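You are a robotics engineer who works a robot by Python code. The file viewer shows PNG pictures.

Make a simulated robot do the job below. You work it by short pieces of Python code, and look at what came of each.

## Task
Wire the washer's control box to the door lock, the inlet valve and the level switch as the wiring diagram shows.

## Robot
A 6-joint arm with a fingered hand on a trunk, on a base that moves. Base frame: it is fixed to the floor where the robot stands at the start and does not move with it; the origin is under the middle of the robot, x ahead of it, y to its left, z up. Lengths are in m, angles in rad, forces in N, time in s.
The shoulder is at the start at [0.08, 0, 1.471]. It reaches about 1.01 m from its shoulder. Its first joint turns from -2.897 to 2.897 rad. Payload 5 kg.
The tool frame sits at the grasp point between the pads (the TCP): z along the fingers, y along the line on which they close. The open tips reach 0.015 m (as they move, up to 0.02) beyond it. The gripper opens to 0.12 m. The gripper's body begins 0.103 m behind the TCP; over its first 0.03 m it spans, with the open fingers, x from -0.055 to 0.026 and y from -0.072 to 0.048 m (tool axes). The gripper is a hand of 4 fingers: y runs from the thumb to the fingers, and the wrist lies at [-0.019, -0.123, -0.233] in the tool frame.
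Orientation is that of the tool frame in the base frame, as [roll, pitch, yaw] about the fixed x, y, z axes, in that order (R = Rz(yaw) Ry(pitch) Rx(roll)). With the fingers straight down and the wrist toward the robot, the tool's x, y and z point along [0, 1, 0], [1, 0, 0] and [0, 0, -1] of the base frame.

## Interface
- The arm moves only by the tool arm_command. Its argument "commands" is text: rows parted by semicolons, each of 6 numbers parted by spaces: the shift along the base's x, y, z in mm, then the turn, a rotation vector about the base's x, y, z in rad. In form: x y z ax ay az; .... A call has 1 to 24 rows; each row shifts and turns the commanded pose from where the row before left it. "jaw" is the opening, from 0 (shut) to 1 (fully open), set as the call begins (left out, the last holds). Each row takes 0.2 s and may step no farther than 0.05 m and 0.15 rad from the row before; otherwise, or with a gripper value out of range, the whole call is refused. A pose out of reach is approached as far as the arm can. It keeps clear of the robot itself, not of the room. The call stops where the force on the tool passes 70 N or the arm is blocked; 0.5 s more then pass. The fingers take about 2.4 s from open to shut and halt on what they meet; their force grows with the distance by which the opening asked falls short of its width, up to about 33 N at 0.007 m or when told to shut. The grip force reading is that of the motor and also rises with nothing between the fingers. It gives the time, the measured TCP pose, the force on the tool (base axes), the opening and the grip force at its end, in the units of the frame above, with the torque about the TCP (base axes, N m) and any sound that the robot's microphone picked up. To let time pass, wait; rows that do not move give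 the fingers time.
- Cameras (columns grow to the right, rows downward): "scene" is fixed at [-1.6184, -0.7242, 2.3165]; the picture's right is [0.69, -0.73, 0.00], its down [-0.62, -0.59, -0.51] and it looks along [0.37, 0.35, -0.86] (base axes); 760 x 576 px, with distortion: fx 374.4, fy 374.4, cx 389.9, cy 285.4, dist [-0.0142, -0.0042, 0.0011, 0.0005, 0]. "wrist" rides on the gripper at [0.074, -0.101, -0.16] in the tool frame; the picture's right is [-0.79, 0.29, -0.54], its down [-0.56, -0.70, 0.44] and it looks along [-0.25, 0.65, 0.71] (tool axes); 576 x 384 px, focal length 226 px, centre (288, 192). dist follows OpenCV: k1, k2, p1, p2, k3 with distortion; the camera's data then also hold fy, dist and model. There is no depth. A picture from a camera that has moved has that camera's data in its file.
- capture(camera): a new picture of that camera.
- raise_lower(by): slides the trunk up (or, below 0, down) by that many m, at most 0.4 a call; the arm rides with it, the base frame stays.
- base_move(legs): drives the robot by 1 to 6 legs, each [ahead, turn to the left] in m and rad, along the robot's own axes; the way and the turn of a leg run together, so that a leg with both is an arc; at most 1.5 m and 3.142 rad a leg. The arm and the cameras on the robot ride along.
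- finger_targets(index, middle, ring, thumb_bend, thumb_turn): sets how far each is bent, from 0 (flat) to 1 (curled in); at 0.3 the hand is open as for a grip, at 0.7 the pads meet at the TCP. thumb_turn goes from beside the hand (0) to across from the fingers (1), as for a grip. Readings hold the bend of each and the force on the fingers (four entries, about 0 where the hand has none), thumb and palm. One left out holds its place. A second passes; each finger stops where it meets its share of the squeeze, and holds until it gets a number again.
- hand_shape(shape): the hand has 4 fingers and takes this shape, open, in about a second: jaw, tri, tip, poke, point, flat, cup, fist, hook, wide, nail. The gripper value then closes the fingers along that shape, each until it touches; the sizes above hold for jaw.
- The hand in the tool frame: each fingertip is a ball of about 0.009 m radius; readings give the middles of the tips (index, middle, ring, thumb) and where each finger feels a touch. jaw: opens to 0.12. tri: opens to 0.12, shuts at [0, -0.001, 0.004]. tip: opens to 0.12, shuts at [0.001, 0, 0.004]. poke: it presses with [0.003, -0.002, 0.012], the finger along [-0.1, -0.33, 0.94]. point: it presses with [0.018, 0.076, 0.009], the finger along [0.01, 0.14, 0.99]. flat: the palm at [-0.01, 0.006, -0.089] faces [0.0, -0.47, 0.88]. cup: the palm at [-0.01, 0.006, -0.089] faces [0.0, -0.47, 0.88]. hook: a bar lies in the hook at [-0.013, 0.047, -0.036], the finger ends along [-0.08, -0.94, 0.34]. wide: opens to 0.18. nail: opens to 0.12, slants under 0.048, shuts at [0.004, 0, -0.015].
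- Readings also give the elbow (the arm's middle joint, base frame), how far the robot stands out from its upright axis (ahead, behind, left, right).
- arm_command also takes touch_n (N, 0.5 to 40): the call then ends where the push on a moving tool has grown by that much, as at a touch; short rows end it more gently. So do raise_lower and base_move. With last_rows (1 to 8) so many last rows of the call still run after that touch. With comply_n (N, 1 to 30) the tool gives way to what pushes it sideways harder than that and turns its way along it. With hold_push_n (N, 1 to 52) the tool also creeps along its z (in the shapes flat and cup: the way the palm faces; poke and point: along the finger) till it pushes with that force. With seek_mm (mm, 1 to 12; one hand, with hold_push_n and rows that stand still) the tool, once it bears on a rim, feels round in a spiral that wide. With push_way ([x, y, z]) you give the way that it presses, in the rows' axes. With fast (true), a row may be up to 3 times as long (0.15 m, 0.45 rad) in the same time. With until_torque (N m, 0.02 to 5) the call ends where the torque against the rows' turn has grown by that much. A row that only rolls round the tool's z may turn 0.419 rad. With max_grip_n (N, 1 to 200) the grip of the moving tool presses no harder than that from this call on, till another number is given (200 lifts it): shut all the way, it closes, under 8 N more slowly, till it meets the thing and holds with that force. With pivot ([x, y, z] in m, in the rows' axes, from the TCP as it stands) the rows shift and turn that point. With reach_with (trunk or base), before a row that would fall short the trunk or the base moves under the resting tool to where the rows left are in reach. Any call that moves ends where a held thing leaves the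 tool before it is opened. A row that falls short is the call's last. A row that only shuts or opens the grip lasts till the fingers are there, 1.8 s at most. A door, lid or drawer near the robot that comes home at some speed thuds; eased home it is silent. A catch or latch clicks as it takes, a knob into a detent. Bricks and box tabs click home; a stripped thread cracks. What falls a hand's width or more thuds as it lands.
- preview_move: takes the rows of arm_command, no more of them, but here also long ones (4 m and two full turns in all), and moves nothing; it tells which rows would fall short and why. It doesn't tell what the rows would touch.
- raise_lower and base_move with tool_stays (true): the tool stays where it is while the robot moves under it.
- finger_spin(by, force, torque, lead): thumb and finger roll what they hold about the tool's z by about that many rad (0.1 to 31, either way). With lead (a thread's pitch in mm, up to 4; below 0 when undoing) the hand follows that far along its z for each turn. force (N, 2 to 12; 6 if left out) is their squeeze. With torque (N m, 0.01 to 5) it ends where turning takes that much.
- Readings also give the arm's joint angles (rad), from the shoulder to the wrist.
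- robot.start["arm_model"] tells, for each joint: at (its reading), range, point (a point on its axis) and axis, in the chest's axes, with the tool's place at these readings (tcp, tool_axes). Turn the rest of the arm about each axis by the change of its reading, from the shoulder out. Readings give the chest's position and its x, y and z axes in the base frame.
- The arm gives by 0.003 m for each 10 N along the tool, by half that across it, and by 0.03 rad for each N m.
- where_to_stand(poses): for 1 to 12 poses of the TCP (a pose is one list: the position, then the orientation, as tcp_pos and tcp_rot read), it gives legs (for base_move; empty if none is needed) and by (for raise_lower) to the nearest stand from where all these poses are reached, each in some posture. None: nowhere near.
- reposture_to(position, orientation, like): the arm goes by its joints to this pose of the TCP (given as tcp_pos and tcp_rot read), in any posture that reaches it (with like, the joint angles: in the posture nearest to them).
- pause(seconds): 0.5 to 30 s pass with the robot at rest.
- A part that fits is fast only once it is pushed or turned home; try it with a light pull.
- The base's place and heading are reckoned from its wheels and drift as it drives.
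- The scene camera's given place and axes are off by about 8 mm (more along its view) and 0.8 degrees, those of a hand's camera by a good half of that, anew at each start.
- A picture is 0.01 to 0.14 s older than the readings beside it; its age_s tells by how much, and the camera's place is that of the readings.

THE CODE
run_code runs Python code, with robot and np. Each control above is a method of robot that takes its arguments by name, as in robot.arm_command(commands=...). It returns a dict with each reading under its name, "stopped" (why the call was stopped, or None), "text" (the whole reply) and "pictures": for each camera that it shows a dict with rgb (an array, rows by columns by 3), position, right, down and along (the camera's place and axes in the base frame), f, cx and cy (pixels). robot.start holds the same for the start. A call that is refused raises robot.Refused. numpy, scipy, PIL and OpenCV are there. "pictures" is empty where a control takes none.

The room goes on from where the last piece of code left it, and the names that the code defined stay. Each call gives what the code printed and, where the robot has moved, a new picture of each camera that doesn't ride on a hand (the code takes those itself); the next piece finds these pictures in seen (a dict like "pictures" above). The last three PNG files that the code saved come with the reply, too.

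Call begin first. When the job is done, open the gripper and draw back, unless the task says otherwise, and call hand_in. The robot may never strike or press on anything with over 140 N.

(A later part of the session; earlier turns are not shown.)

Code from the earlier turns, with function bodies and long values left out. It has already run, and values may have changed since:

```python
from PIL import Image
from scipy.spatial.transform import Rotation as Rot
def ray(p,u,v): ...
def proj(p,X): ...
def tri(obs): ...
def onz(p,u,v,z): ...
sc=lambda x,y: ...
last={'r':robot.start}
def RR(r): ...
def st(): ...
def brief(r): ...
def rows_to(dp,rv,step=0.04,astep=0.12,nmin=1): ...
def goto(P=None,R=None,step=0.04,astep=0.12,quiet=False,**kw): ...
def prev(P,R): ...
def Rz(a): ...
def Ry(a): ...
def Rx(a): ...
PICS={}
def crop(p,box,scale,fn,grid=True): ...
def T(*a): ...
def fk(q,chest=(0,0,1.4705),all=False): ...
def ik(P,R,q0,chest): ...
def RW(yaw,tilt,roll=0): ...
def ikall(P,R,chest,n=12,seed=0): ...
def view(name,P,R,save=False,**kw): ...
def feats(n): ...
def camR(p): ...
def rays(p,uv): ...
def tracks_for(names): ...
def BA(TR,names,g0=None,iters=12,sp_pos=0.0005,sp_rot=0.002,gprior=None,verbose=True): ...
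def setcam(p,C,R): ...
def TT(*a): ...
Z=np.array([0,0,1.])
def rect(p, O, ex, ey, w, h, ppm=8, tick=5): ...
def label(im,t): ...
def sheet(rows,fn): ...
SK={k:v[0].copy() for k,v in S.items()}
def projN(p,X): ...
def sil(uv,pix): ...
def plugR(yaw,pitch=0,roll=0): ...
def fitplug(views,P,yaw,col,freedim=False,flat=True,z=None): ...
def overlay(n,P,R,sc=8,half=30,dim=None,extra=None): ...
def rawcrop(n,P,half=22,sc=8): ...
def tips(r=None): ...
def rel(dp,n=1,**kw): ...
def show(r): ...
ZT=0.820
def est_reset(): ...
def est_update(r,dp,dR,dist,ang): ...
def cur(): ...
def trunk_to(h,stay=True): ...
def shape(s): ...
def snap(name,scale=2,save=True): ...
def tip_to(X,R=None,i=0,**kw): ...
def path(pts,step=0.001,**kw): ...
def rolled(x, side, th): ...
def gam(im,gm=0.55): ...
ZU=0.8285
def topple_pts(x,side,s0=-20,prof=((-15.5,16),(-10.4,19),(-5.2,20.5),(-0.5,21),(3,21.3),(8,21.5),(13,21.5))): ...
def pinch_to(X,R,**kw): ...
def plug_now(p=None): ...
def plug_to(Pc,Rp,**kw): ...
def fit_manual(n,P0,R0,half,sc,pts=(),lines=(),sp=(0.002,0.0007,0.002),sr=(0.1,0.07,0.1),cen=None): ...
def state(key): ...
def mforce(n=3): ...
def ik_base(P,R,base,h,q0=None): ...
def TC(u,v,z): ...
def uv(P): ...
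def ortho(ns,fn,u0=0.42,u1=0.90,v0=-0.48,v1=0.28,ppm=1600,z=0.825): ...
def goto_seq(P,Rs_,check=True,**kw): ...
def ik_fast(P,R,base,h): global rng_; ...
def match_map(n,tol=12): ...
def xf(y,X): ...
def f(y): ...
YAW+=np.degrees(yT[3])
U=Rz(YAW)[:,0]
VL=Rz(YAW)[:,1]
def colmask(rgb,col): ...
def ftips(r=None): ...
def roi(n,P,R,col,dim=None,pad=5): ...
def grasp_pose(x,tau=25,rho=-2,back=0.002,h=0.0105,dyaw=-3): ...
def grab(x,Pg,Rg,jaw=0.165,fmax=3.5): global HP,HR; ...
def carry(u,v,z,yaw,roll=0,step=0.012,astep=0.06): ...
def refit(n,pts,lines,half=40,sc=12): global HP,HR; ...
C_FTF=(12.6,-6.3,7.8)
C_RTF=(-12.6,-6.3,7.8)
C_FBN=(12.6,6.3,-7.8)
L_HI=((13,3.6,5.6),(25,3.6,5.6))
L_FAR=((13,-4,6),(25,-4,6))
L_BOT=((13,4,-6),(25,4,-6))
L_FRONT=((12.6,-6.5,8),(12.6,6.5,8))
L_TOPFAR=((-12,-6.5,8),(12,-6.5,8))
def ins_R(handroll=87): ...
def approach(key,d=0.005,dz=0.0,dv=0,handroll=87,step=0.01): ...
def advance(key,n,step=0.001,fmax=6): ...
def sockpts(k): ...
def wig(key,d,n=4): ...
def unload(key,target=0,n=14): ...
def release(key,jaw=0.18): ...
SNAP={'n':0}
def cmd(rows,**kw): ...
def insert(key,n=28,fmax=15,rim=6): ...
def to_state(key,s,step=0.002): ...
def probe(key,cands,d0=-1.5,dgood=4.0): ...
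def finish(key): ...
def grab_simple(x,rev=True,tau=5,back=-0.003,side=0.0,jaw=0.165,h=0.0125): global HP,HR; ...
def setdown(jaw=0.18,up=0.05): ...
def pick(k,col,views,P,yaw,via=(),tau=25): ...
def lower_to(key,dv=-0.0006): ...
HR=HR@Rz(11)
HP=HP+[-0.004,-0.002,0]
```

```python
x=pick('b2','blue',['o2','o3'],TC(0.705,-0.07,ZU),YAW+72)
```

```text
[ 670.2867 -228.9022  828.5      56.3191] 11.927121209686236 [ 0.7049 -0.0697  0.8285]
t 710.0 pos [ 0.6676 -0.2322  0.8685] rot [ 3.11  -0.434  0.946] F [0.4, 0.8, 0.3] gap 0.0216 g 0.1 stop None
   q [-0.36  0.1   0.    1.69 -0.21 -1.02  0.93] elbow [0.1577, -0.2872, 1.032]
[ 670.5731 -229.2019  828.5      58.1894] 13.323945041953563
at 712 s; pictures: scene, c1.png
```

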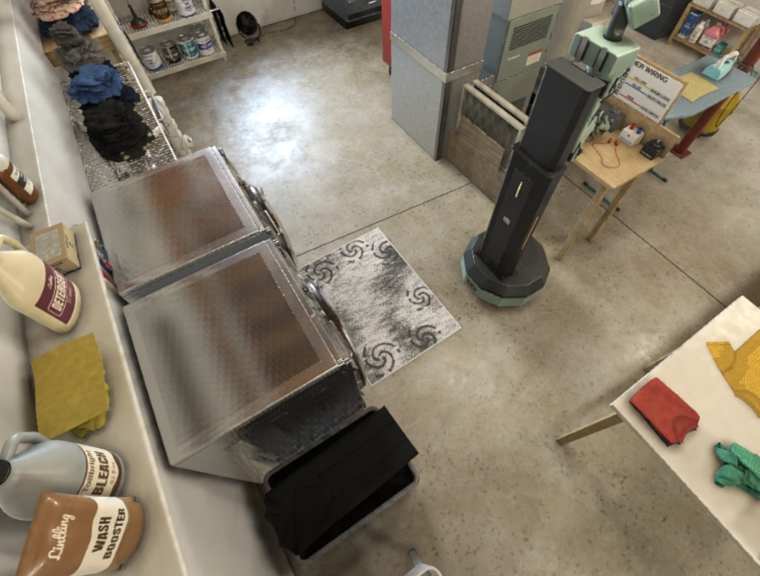

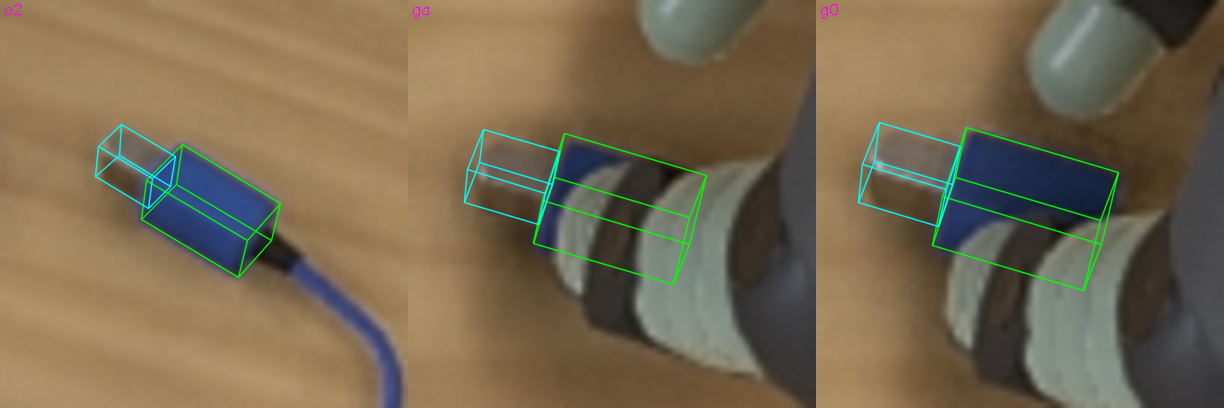

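```python
GRIP=18
def grab(x,Pg,Rg,jaw=None,fmax=2.5):
    global HP,HR
    goto(Pg+[0,0,0.012],Rg,step=0.006,quiet=True);st();goto(Pg+[0,0,0.004],Rg,step=0.003,quiet=True)
    for i in range(7):
        rel([0,0,-0.001]);F=mforce(2);r=last['r'];print(tips()[[0,3],2]-ZT,F.round(1),r['finger forces'])
        if sum(r['finger forces'])>fmax: break
    snap('g1',save=False)
    r=cmd(['0 0 0 0 0 0']*3,jaw=0,max_grip_n=GRIP);r=st();show(r);print(ftips().tolist());snap('g2',save=False)
    r=rel([0,0,0.012],6);r=st();show(r);print(ftips().tolist());snap('g3',save=False)
    p=PICS['g2'];HP=p['R'].T@(x[:3]/1000-p['tcp']);HR=p['R'].T@plugR(x[3]);print('HP',HP)
    sheet([[overlay('g1',x[:3]/1000,plugR(x[3]),7,30),overlay('g2',x[:3]/1000,plugR(x[3]),7,30),overlay('g3',*plug_now(PICS['g3']),7,30)]],'c1.png')
    Image.fromarray(gam(overlay('g3',*plug_now(PICS['g3']),12,40),0.7)).save('c2.png')
Pg,Rg=grasp_pose(x,dyaw=-1,back=0.001)
grab(x,Pg,Rg)
```

```text
[0.015  0.0133] [ 0.1 -0.1  0.4] [0.0, 0.1, 0.0, 0.1, 0.0, 0.0]
[0.0137 0.0128] [-0.3 -0.4  1.8] [0.0, 0.0, 0.0, 0.0, 1.4, 0.0]
[0.0136 0.0127] [-0.2 -0.5  2.4] [0.1, 0.1, 0.0, 0.1, 2.3, 0.0]
t 718.7 pos [ 0.6702 -0.2331  0.8364] rot [ 3.097 -0.433  0.995] F [0.3, 0.5, 0.8] gap 0.0111 g 7.8 stop None
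   ff [7.5, 0.0, 0.0, 0.1, 8.5, 0.0] tips [[0.6834, -0.2374, 0.8329], [0.6584, -0.2243, 0.8331]] {'mean force': [0.41, -0.15, 1.13], 'touch': [[0.002, 0.0071, 0.0044], None, None, [-0.0009, -0.0086, 0.0056]]}
[[0.0018, 0.0132, 0.0053], [-0.0005, -0.0148, 0.0028]]
t 720.7 pos [ 0.67   -0.2322  0.8468] rot [ 3.098 -0.431  0.995] F [0.8, -0.5, -0.8] gap 0.0112 g 7.7 stop None
   ff [7.0, 0.0, 0.1, 0.0, 7.1, 0.0] tips [[0.6832, -0.2365, 0.8433], [0.6582, -0.2234, 0.8435]] {'mean force': [0.06, -0.18, 0.05], 'touch': [[0.0015, 0.0057, 0.0037], None, None, [0.0014, -0.0066, 0.0038]]}
[[0.0018, 0.0132, 0.0053], [-0.0005, -0.0148, 0.0028]]
HP [-0.0004 -0.0016  0.008 ]
at 721 s; pictures: scene, c1.png, c2.png
```

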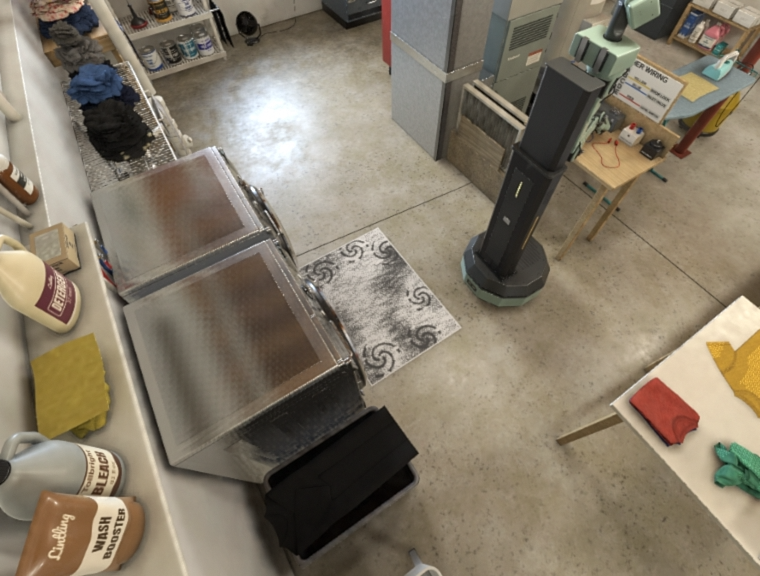

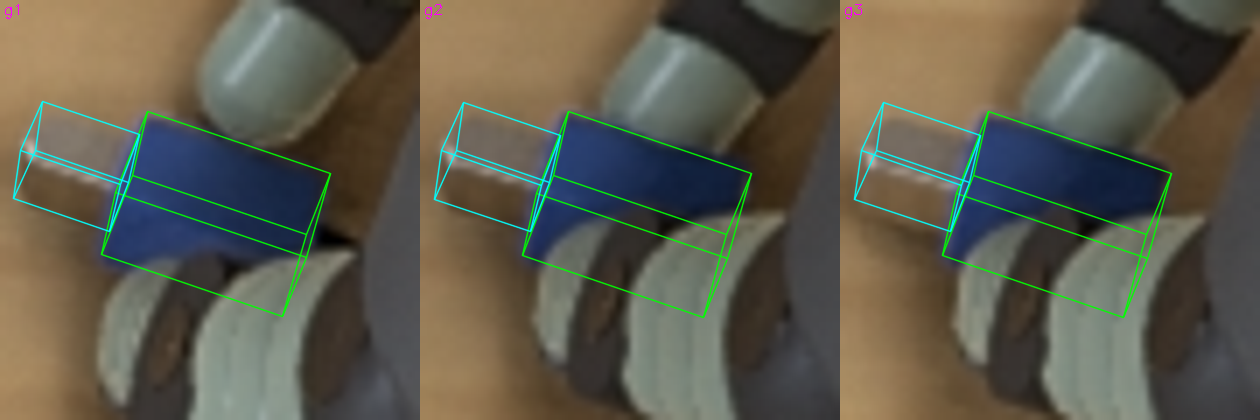

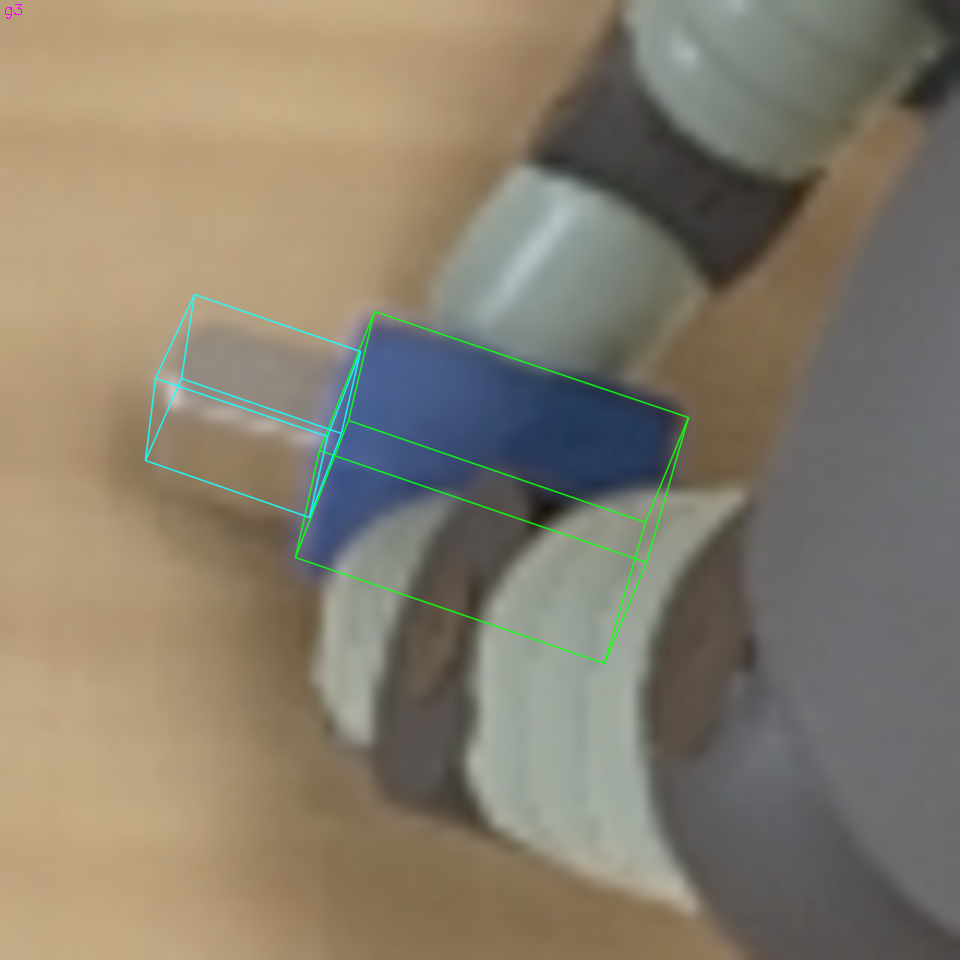

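```python
im=refit('g3',[(C_FTF,(365,315)),(C_RTF,(682,408)),(C_FBN,(294,566))],[(*L_HI,(190,410)),(*L_HI,(310,440)),(*L_FAR,(205,325)),(*L_FAR,(325,358)),(*L_BOT,(165,480)),(*L_BOT,(285,515)),(*L_TOPFAR,(440,330)),(*L_TOPFAR,(640,385)),(*L_FRONT,(335,385))])
Image.fromarray(gam(im,.7)).save('c3.png')
carry(0.70,-0.07,0.87,35,15)
trunk_to(1.37)
carry(0.71,-0.05,0.895,5,55)
carry(0.745,-0.025,0.895,0,88);snap('c2');print(mforce())
lower_to('C')
```

```text
d [ 0.3   0.25 -0.18] [-1.8  1.3  4. ] res [1.  0.7 0.5 0.9 0.9 1.  0.1 0.2 1.2 1.6 1.  0.3 1.3 0.7 0.7]
HP [-0.0002 -0.0011  0.0082] hand rel plug (roll,-tilt,yaw) [ -0.3 -26.   -5.3]
t 723.6 pos [ 0.6634 -0.233   0.877 ] rot [-2.861 -0.418  0.174] F [0.2, 0.2, 0.0] gap 0.0107 g 7.8 stop None
   q [-0.45  0.22  0.    1.64 -0.38 -1.45  1.65] elbow [0.2031, -0.2701, 1.0492]
chest [0.0021, -0.2755, 1.3727] None
t 728.8 pos [ 0.6756 -0.2154  0.8982] rot [-2.169 -0.182 -0.565] F [-0.2, 0.2, -0.4] gap 0.0128 g 8.3 stop None
   q [-0.26  0.31  0.    1.76  0.18 -1.73  2.18] elbow [0.2398, -0.293, 0.9958]
t 731.2 pos [ 0.7152 -0.201   0.8946] rot [-1.65   0.064 -0.69 ] F [0.0, -1.1, -0.4] gap 0.0114 g 7.9 stop None
   q [-0.1   0.28  0.    1.53  0.74 -1.39  2.17] elbow [0.2312, -0.3175, 0.9957]
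[ 0.218  -0.1851 -0.24  ]
t 733.0 pos [ 0.7405 -0.2037  0.8829] rot [-1.659  0.065 -0.688] F [0.0, -0.6, -0.1] gap 0.0114 g 7.8 stop None
   q [-0.1   0.35  0.    1.4   0.74 -1.35  2.13] elbow [0.2513, -0.3198, 1.0027]
t 734.2 pos [ 0.7642 -0.2083  0.8763] rot [-1.659  0.065 -0.688] F [-0.7, -0.8, 0.7] gap 0.0114 g 7.3 stop None
   q [-0.1   0.41  0.    1.29  0.75 -1.31  2.09] elbow [0.2796, -0.3241, 1.0143]
[-6.5 -0.8  6.5] [0.1 0.  0.1] [6.8, 0.1, 0.0, 0.0, 6.6, 0.0]
[-6.8 -0.5  4. ] [ 0.3  0.  -0.3] [6.8, 0.0, 0.0, 0.1, 6.6, 0.1]
[-6.2 -0.9  1.9] [ 0.4 -0.2 -0. ] [6.8, 0.0, 0.0, 0.0, 6.6, 0.1]
[-6.5 -1.2 -0.1] [-0.1  0.  -0.2] [6.8, 0.0, 0.0, 0.0, 6.6, 0.1]
at 739 s; pictures: scene, c3.png, c2.png, c1.png
```

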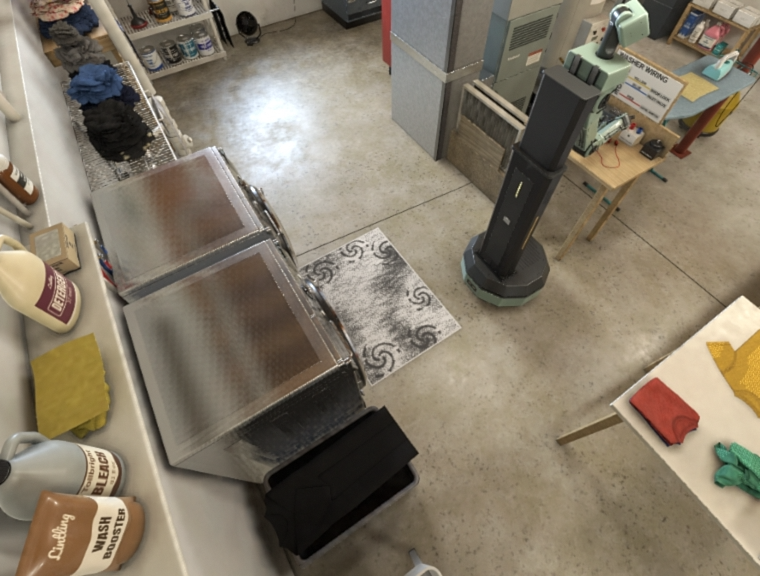

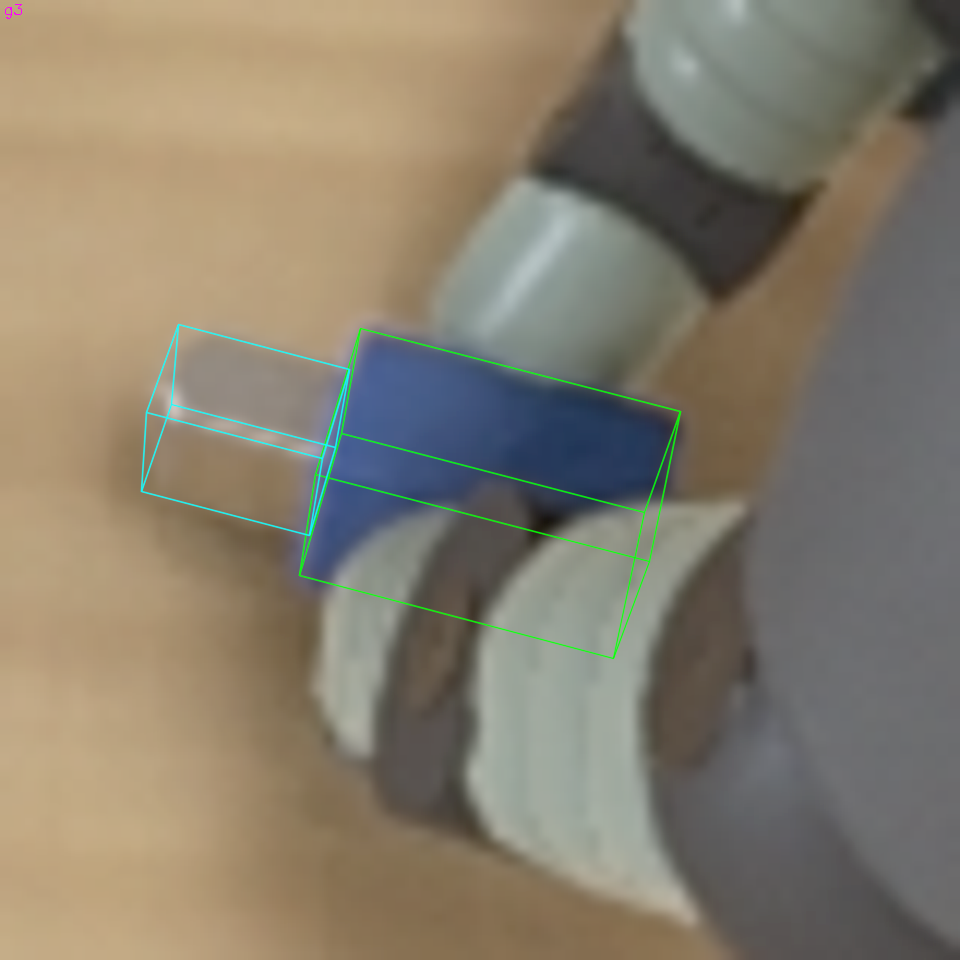

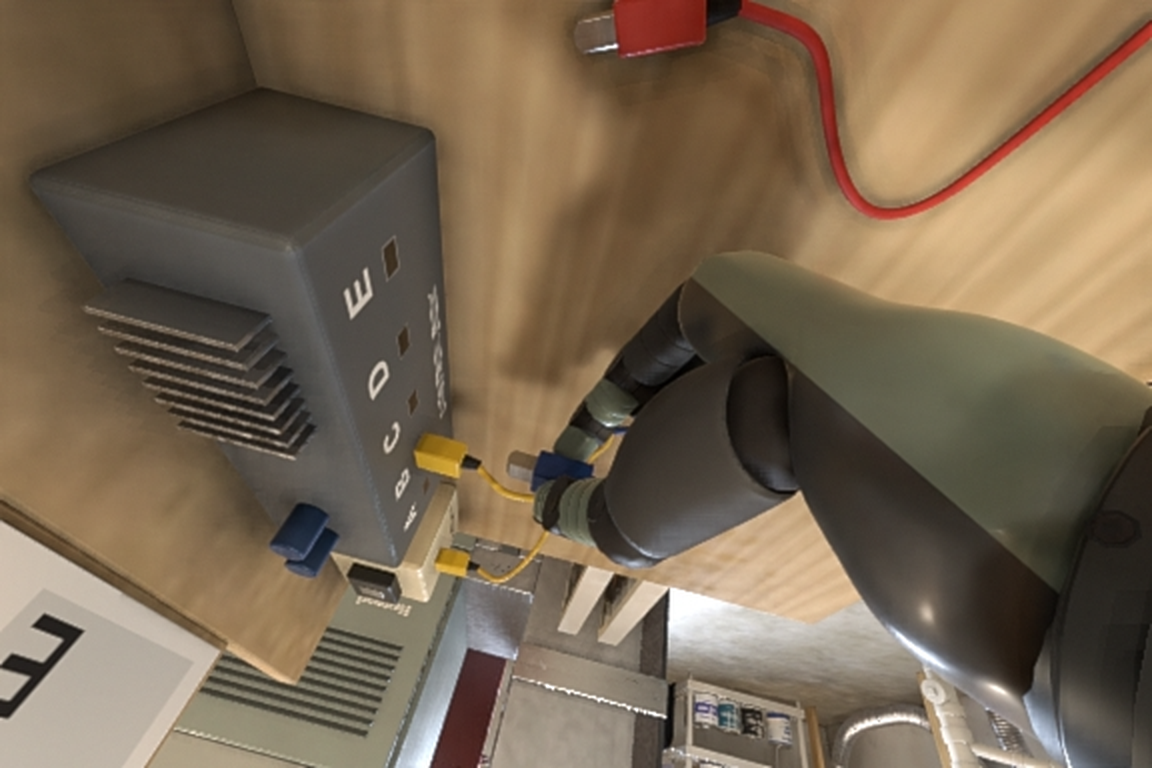

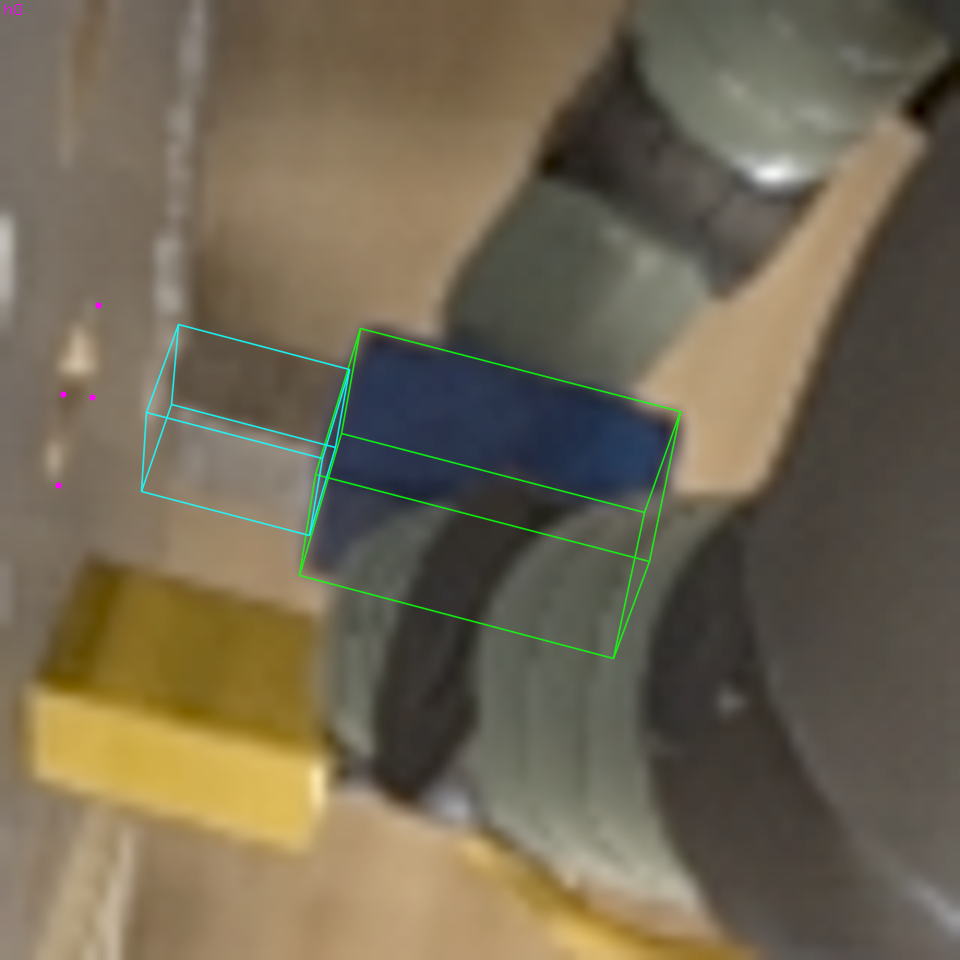

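```python
def shear(): f=ftips();return round((f[0,0]-f[1,0])*1000,1)
def rot_tip(key,axis,deg):
    P,R=cur();C=SK[key]+U*0.002;Q=Rot.from_rotvec(np.radians(deg)*np.array(axis)).as_matrix()
    return cmd(rows_to(C+Q@(P-C)-P,np.radians(deg)*np.array(axis),0.002,0.012))
def rep(key,tag='',n=3):
    F=mforce(n);r=last['r'];print(tag,state(key).round(1),F.round(1),'g',r['grasp_force'],'sh',shear(),r['finger forces'][1:3],r['finger forces'][5]);return F
def shot(key,sc=7,half=30):
    snap('h1',save=False);return gam(overlay('h1',*plug_now(),sc,half),0.6)
ok=probe('C',[(-0.6,0.0),(-1.8,0.0),(0.5,-0.6),(-0.8,-1.2),(-0.8,1.4),(0.8,1.0)])
ims=[shot('C')]
if ok:
    for i in range(6):
        F=rep('C')
        if F[0]<-4.5: break
        rel(U*0.001)
    ims.append(shot('C'))
sheet([ims],'c1.png')
```

```text
(-0.6, 0.0) [ 4.9  0.  -0.6] [-2.7 -1.2 -0.3] free depth 4.0 [0.1, 0.0]
 [ 4.7  0.1 -0.9] [-3.7 -0.6 -1.8] g 17.8 sh 7.6 [0.0, 0.1] 0.0
 [ 5.2  0.  -1. ] [-4.7 -0.4 -1.4] g 18.5 sh 7.6 [0.1, 0.0] 0.0
at 748 s; pictures: scene, c1.png
```

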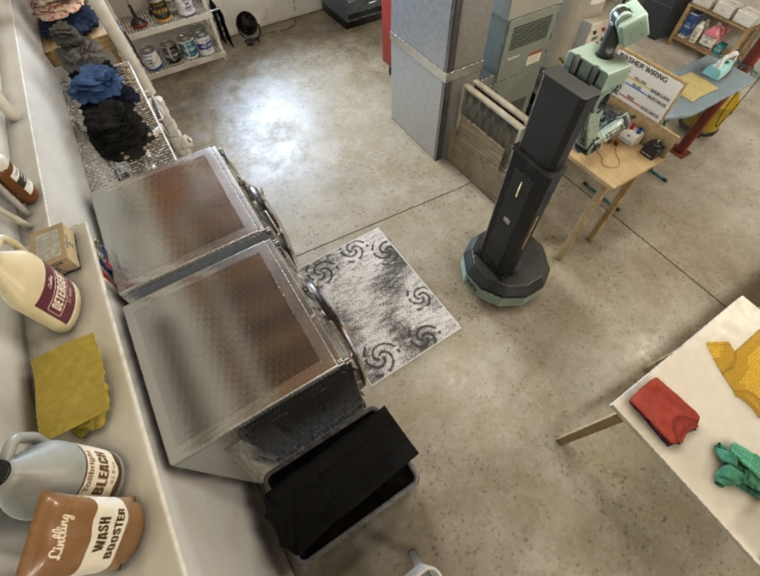

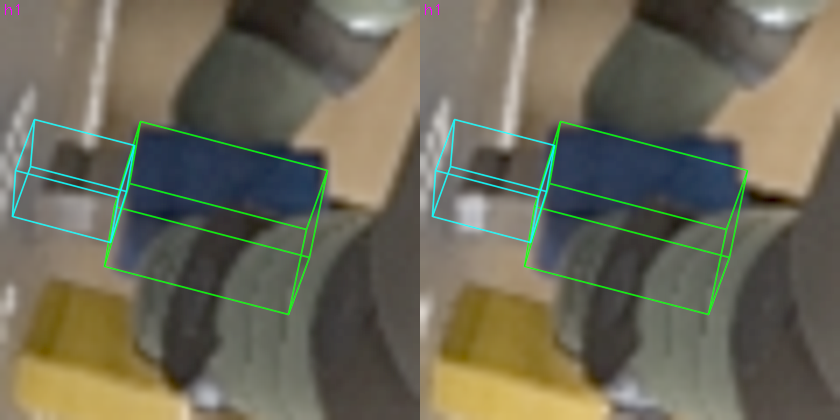

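```python
ims=[]
for i in range(5):
    F=mforce(2)
    rel(Z*0.001+U*np.clip((F[0]+3.5)/3,-0.7,0.5)/1000);F=rep('C');ims.append(shot('C',5,28))
    if F[2]<-6 or shear()<2.5: break
sheet([ims],'c1.png')
```

```text
[ 4.6  0.  -0.4] [-4.  -0.5 -2.6] g 18.3 sh 7.1 [0.0, 0.0] 0.0
 [ 4.3 -0.3  0.5] [-3.6 -0.1 -3.7] g 17.3 sh 5.3 [0.0, 0.0] 0.1
 [ 4.4 -0.6  1. ] [-4.   0.  -4.3] g 18.3 sh 5.3 [0.0, 0.0] 0.0
 [ 4.3 -0.5  0.8] [-3.5 -0.4 -5.2] g 17.9 sh 5.3 [0.0, 0.1] 0.1
 [ 4.2 -0.4  1.4] [-3.4 -0.  -5.7] g 18.4 sh 5.3 [0.0, 0.0] 0.0
at 756 s; pictures: scene, c1.png
```

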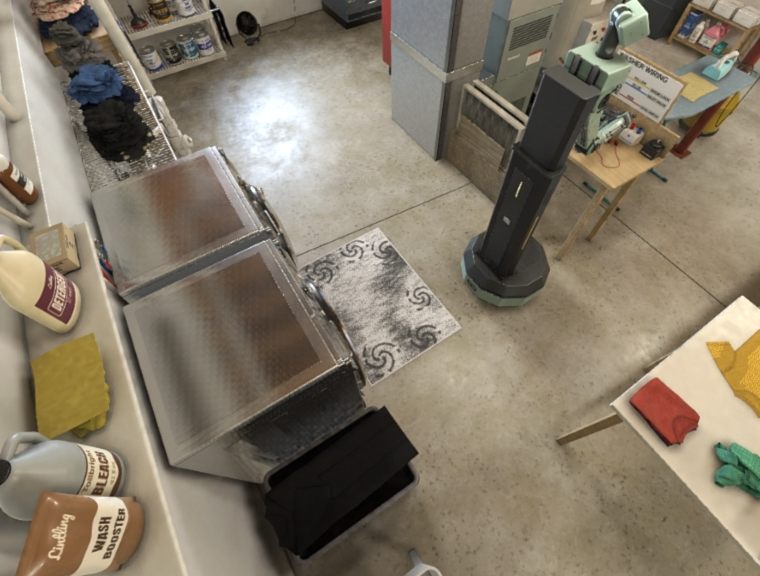

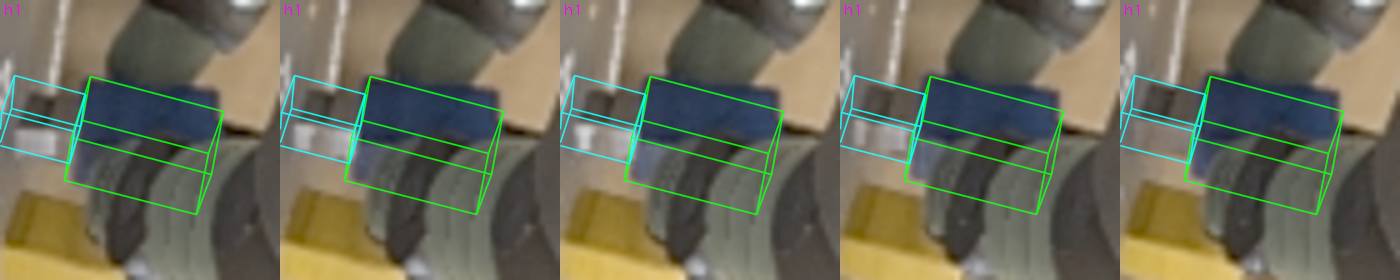

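```python
ims=[]
for gN in (13,9,6):
    cmd(['0 0 0 0 0 0']*3,max_grip_n=gN);F=rep('C',str(gN));print((ftips()*1000).round(1).tolist());ims.append(shot('C',7,30))
sheet([ims],'c1.png')
```

```text
13 [ 4.6 -0.8  2.3] [-2.6 -1.  -2.2] g 13.1 sh 1.8 [0.0, 0.0] 0.0
[[2.0, 14.6, 4.9], [0.2, -13.6, 2.6]]
9 [ 4.8 -1.   2.9] [-2.5 -1.6 -2. ] g 9.0 sh 2.8 [0.1, 0.1] 0.1
[[2.6, 14.2, 6.1], [-0.2, -13.8, 2.4]]
6 [ 4.9 -0.8  3.3] [-2.7 -1.4 -1.9] g 6.5 sh 2.1 [0.1, 0.1] 0.1
[[2.2, 15.7, 5.9], [0.1, -12.8, 4.4]]
at 761 s; pictures: scene, c1.png
```

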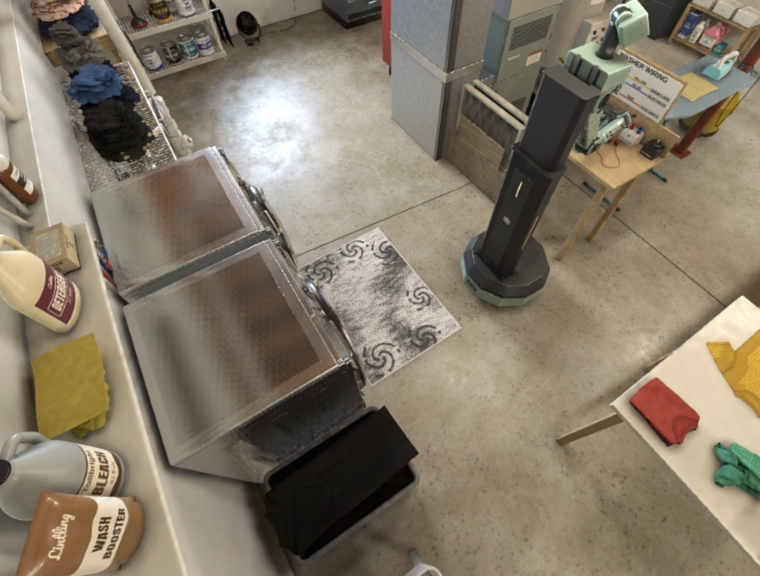

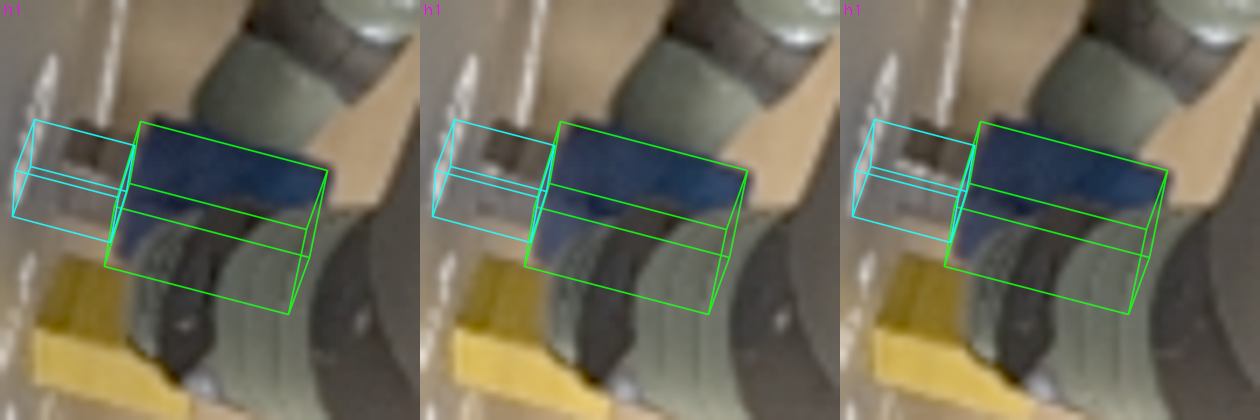

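```python
def push(key,n=12,fmax=13,grip=12,dv=0.0,dz=0.0):
    s0=SNAP['n'];ims=[];cmd(['0 0 0 0 0 0'],max_grip_n=grip)
    for i in range(n):
        rel((U*1.0+VL*dv+Z*dz)/1000);F=rep(key)
        if i%2: ims.append(shot(key,5,28))
        if SNAP['n']>s0: print('snapped');break
        if -F[0]>fmax or shear()>5.5: break
    ims.append(shot(key,5,28));sheet([ims[-5:]],'c1.png')
    return SNAP['n']>s0
rel(-Z*0.0005)
push('C',8,9)
```

```text
[ 5.7 -0.7  3.2] [-3.8 -1.2 -2.5] g 11.9 sh 1.5 [0.0, 0.0] 0.0
 [ 6.2 -0.6  3.3] [-4.8 -1.5 -2.5] g 12.1 sh 1.5 [0.0, 0.0] 0.0
 [ 7.4 -0.7  3. ] [-3.7 -2.  -2.2] g 11.9 sh 1.5 [0.1, 0.0] 0.0
 [ 8.2 -0.6  2.9] [-4.9 -1.8 -2. ] g 11.5 sh 1.5 [0.1, 0.1] 0.0
 [ 8.8 -0.9  3.3] [-5.8 -1.9 -2.2] g 11.9 sh 2.9 [0.1, 0.0] 0.1
 [ 9.4 -1.1  3.4] [-6.  -1.9 -2.1] g 12.2 sh 2.9 [0.0, 0.1] 0.1
 [ 9.9 -1.3  3.3] [-7.5 -2.4 -2.1] g 12.5 sh 2.5 [0.0, 0.1] 0.1
 [11.  -1.4  3. ] [-8.9 -2.6 -2.8] g 11.4 sh 2.5 [0.0, 0.1] 0.1
at 770 s; pictures: scene, c1.png
```

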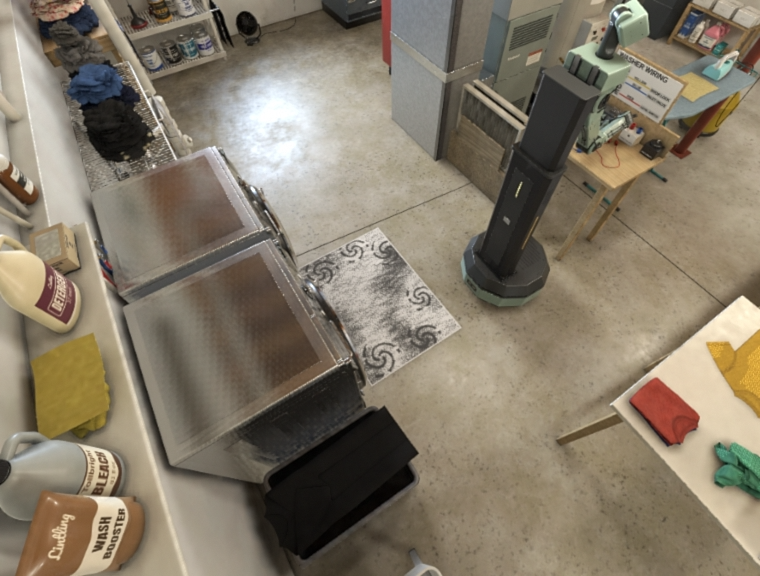

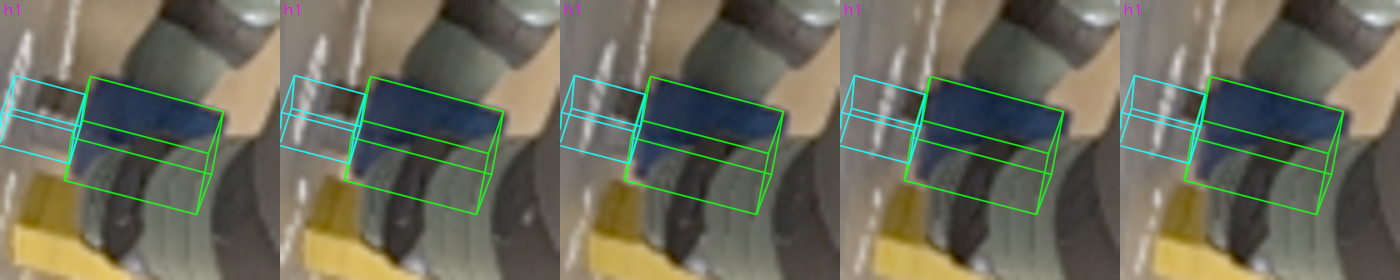

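```python
ok=push('C',9,15,grip=16,dv=0.1)
```

```text
[11.9 -1.4  2.9] [-8.9 -2.8 -3.2] g 16.3 sh 3.1 [0.0, 0.1] 0.0
 [12.  -1.5  2.4] [-10.8  -3.7  -3.4] g 16.0 sh 3.1 [0.0, 0.1] 0.1
 [12.2 -1.6  2.2] [-11.6  -3.4  -3.5] g 15.9 sh 3.1 [0.0, 0.0] 0.0
 [12.9 -1.3  2.3] [-11.8  -3.3  -3.4] g 16.4 sh 6.5 [0.1, 0.1] 0.0
at 775 s; pictures: scene, c1.png
```

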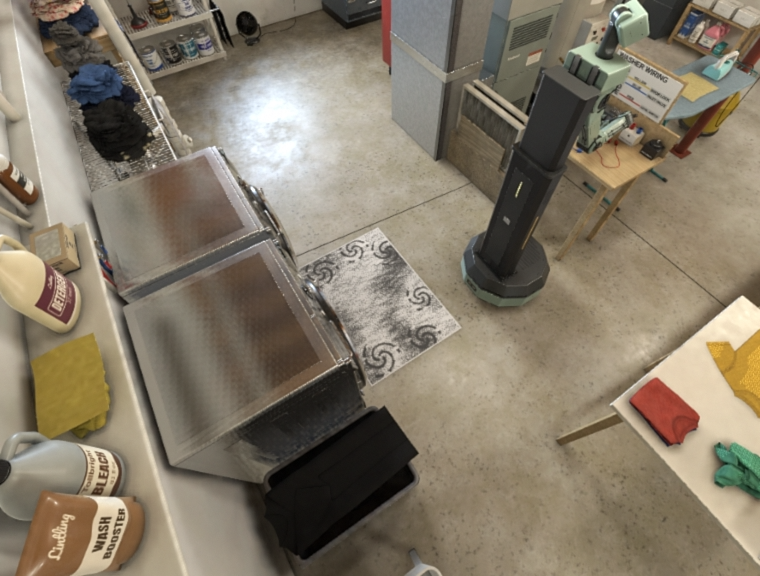

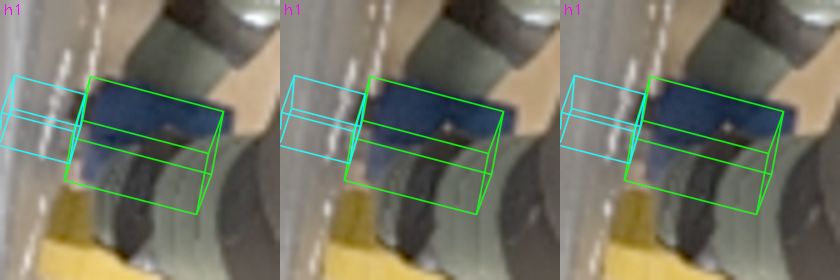

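```python
s0=SNAP['n'];cmd(['0 0 0 0 0 0']*2,max_grip_n=12);rep('C')
ims=[]
for d in ((0.3,0.6,0.6),(0.6,0.4,0.4),(0.7,0,0),(0.7,0,-0.5),(0.7,0,0)):
    if SNAP['n']>s0: break
    rel((U*d[0]+VL*d[1]+Z*d[2])/1000);F=rep('C',str(d));ims.append(shot('C',5,28))
    if F[0]<-16: break
if not ims: ims=[shot('C')]
sheet([ims],'c1.png')
```

```text
[13.1 -1.2  2.3] [-11.3  -3.3  -2.3] g 11.9 sh 4.2 [0.1, 0.0] 0.1
(0.3, 0.6, 0.6) [13.6 -0.6  2.6] [-11.6  -4.9  -2.6] g 11.7 sh 4.2 [0.0, 0.0] 0.0
(0.6, 0.4, 0.4) [14.2 -0.6  2.5] [-12.2  -5.2  -2.9] g 12.2 sh 4.2 [0.0, 0.0] 0.0
(0.7, 0, 0) [14.7 -0.9  2.3] [-12.5  -5.   -2.8] g 12.5 sh 5.1 [0.1, 0.1] 0.0
(0.7, 0, -0.5) [15.4 -0.9  1.9] [-10.1  -4.9  -2.8] g 12.1 sh 5.1 [0.0, 0.0] 0.1
  >> heard: snap
(0.7, 0, 0) [16.6 -0.6  2.2] [-10.2  -4.2  -2.9] g 11.8 sh 5.1 [0.0, 0.0] 0.0
at 782 s; pictures: scene, c1.png
```

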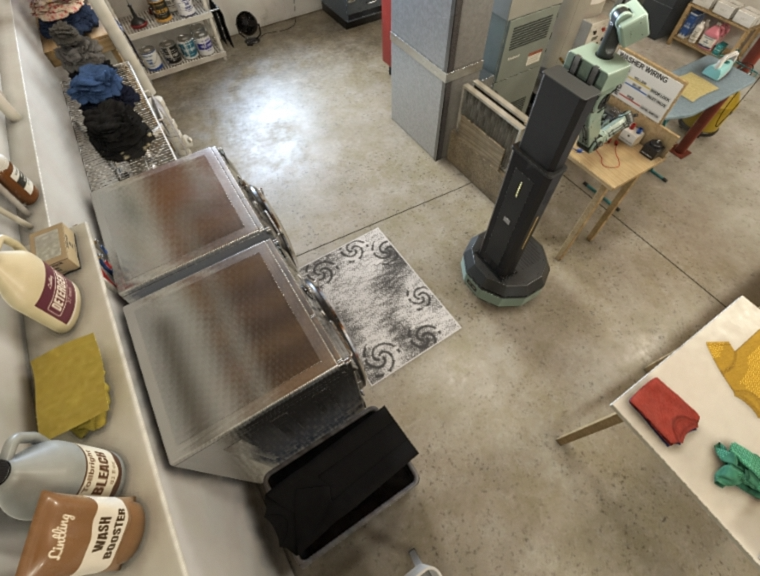

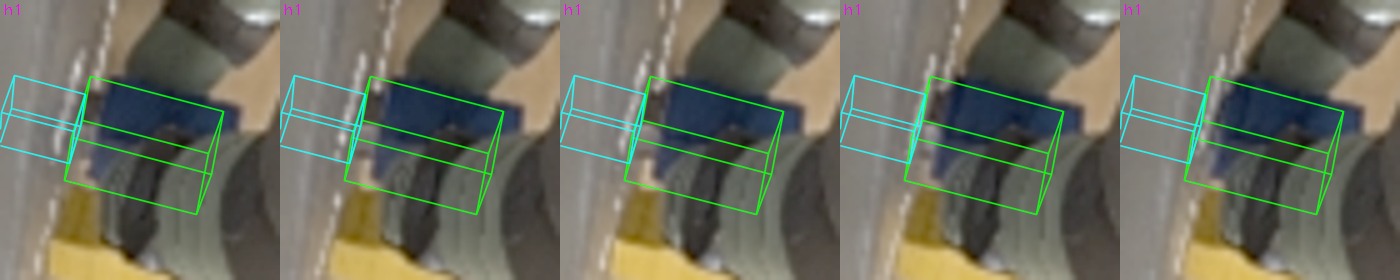

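```python
finish('C')
snap('c2')
goto_seq(TC(0.68,-0.10,0.98),[RW(15,20,45),RW(65,5,0)]);st();snap('o3')
view('o2',TC(0.58,-0.2,0.97),RW(55,8))
view('o1',TC(0.66,-0.34,0.96),RW(40,5))
ortho(['o1','o2','o3'],'c1.png')
```

```text
(0.8, 0, 0) [17.7 -0.7  2.7] [-10.4  -4.4  -2. ] [15.0, 0.0, 0.1, 0.0, 13.1, 0.1]
(0.8, 0, 0) [18.4 -0.7  3. ] [-10.   -4.   -2.1] [15.1, 0.1, 0.0, 0.0, 13.2, 0.1]
(0.8, 0, 0) [19.  -1.2  3.1] [-12.2  -5.   -2.6] [15.3, 0.0, 0.0, 0.0, 13.0, 0.0]
[18.9 -1.4  3.2] [-12.6  -4.6  -2.6] 11.9
[17.9 -2.   2.8] [-11.   -4.5  -2. ] 12.4
[17.2 -2.4  2.5] [-7.  -2.4 -1.3] 11.6
[17.9 -0.6  3. ] [-5.5 -0.9 -1.1] 12.2
[17.2 -0.7  2.8] [-3.7 -1.3 -0.9] 12.7
[15.6 -1.1  2.2] [ 0.5 -1.6 -0.5] 5.4
[15.4 -1.6  2.4] [ 2.7 -0.3 -1. ] 12.0
[15.8 -1.7  2.3] [ 2.8 -0.2 -1. ] 11.6
[16.  -1.7  2.3] [ 3.1 -0.3 -0.6] 11.5
[16.9 -1.3  2. ] [ 0.7 -0.2 -0.4] 5.0
[17.1 -1.2  1.7] [-1.6  0.4 -0.2] 5.2
[16.6 -1.1  1.7] [-1.1  0.1 -0.3] 5.4
open [0.1 0.2 0.2] [0.1, 0.1, 0.1, 0.1, 0.0, 0.1] 0.0219
[-0.2  0.3  0.4] [0.1, 0.0, 0.0, 0.0, 0.1, 0.0]
[ 0.  -0.3 -0.2] [0.0, 0.0, 0.1, 0.0, 0.1, 0.0]
[0.1 0.2 0.1] [0.0, 0.0, 0.1, 0.0, 0.0, 0.0]
[ 0.   0.6 -0.1] [0.0, 0.0, 0.0, 0.0, 0.0, 0.0]
t 814.0 pos [ 0.6399 -0.2528  0.9802] rot [ 3.138 -0.091  1.14 ] F [-0.7, 0.4, -0.5] gap 0.0219 g 0.0 stop None
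   q [-0.38  0.32  0.    2.03 -0.27 -1.74  0.46] elbow [0.2402, -0.276, 1.0003]
o2 [ 0.5189 -0.3279  0.9679] [-0.23  0.04  0.    2.38 -0.25 -1.8   0.51] 1.374
o1 [ 0.5644 -0.4813  0.9613] [ 0.05  0.21  0.    2.13 -0.28 -1.74  0.47] 1.3728
at 818 s; pictures: scene, c2.png, o3.png, c1.png
```

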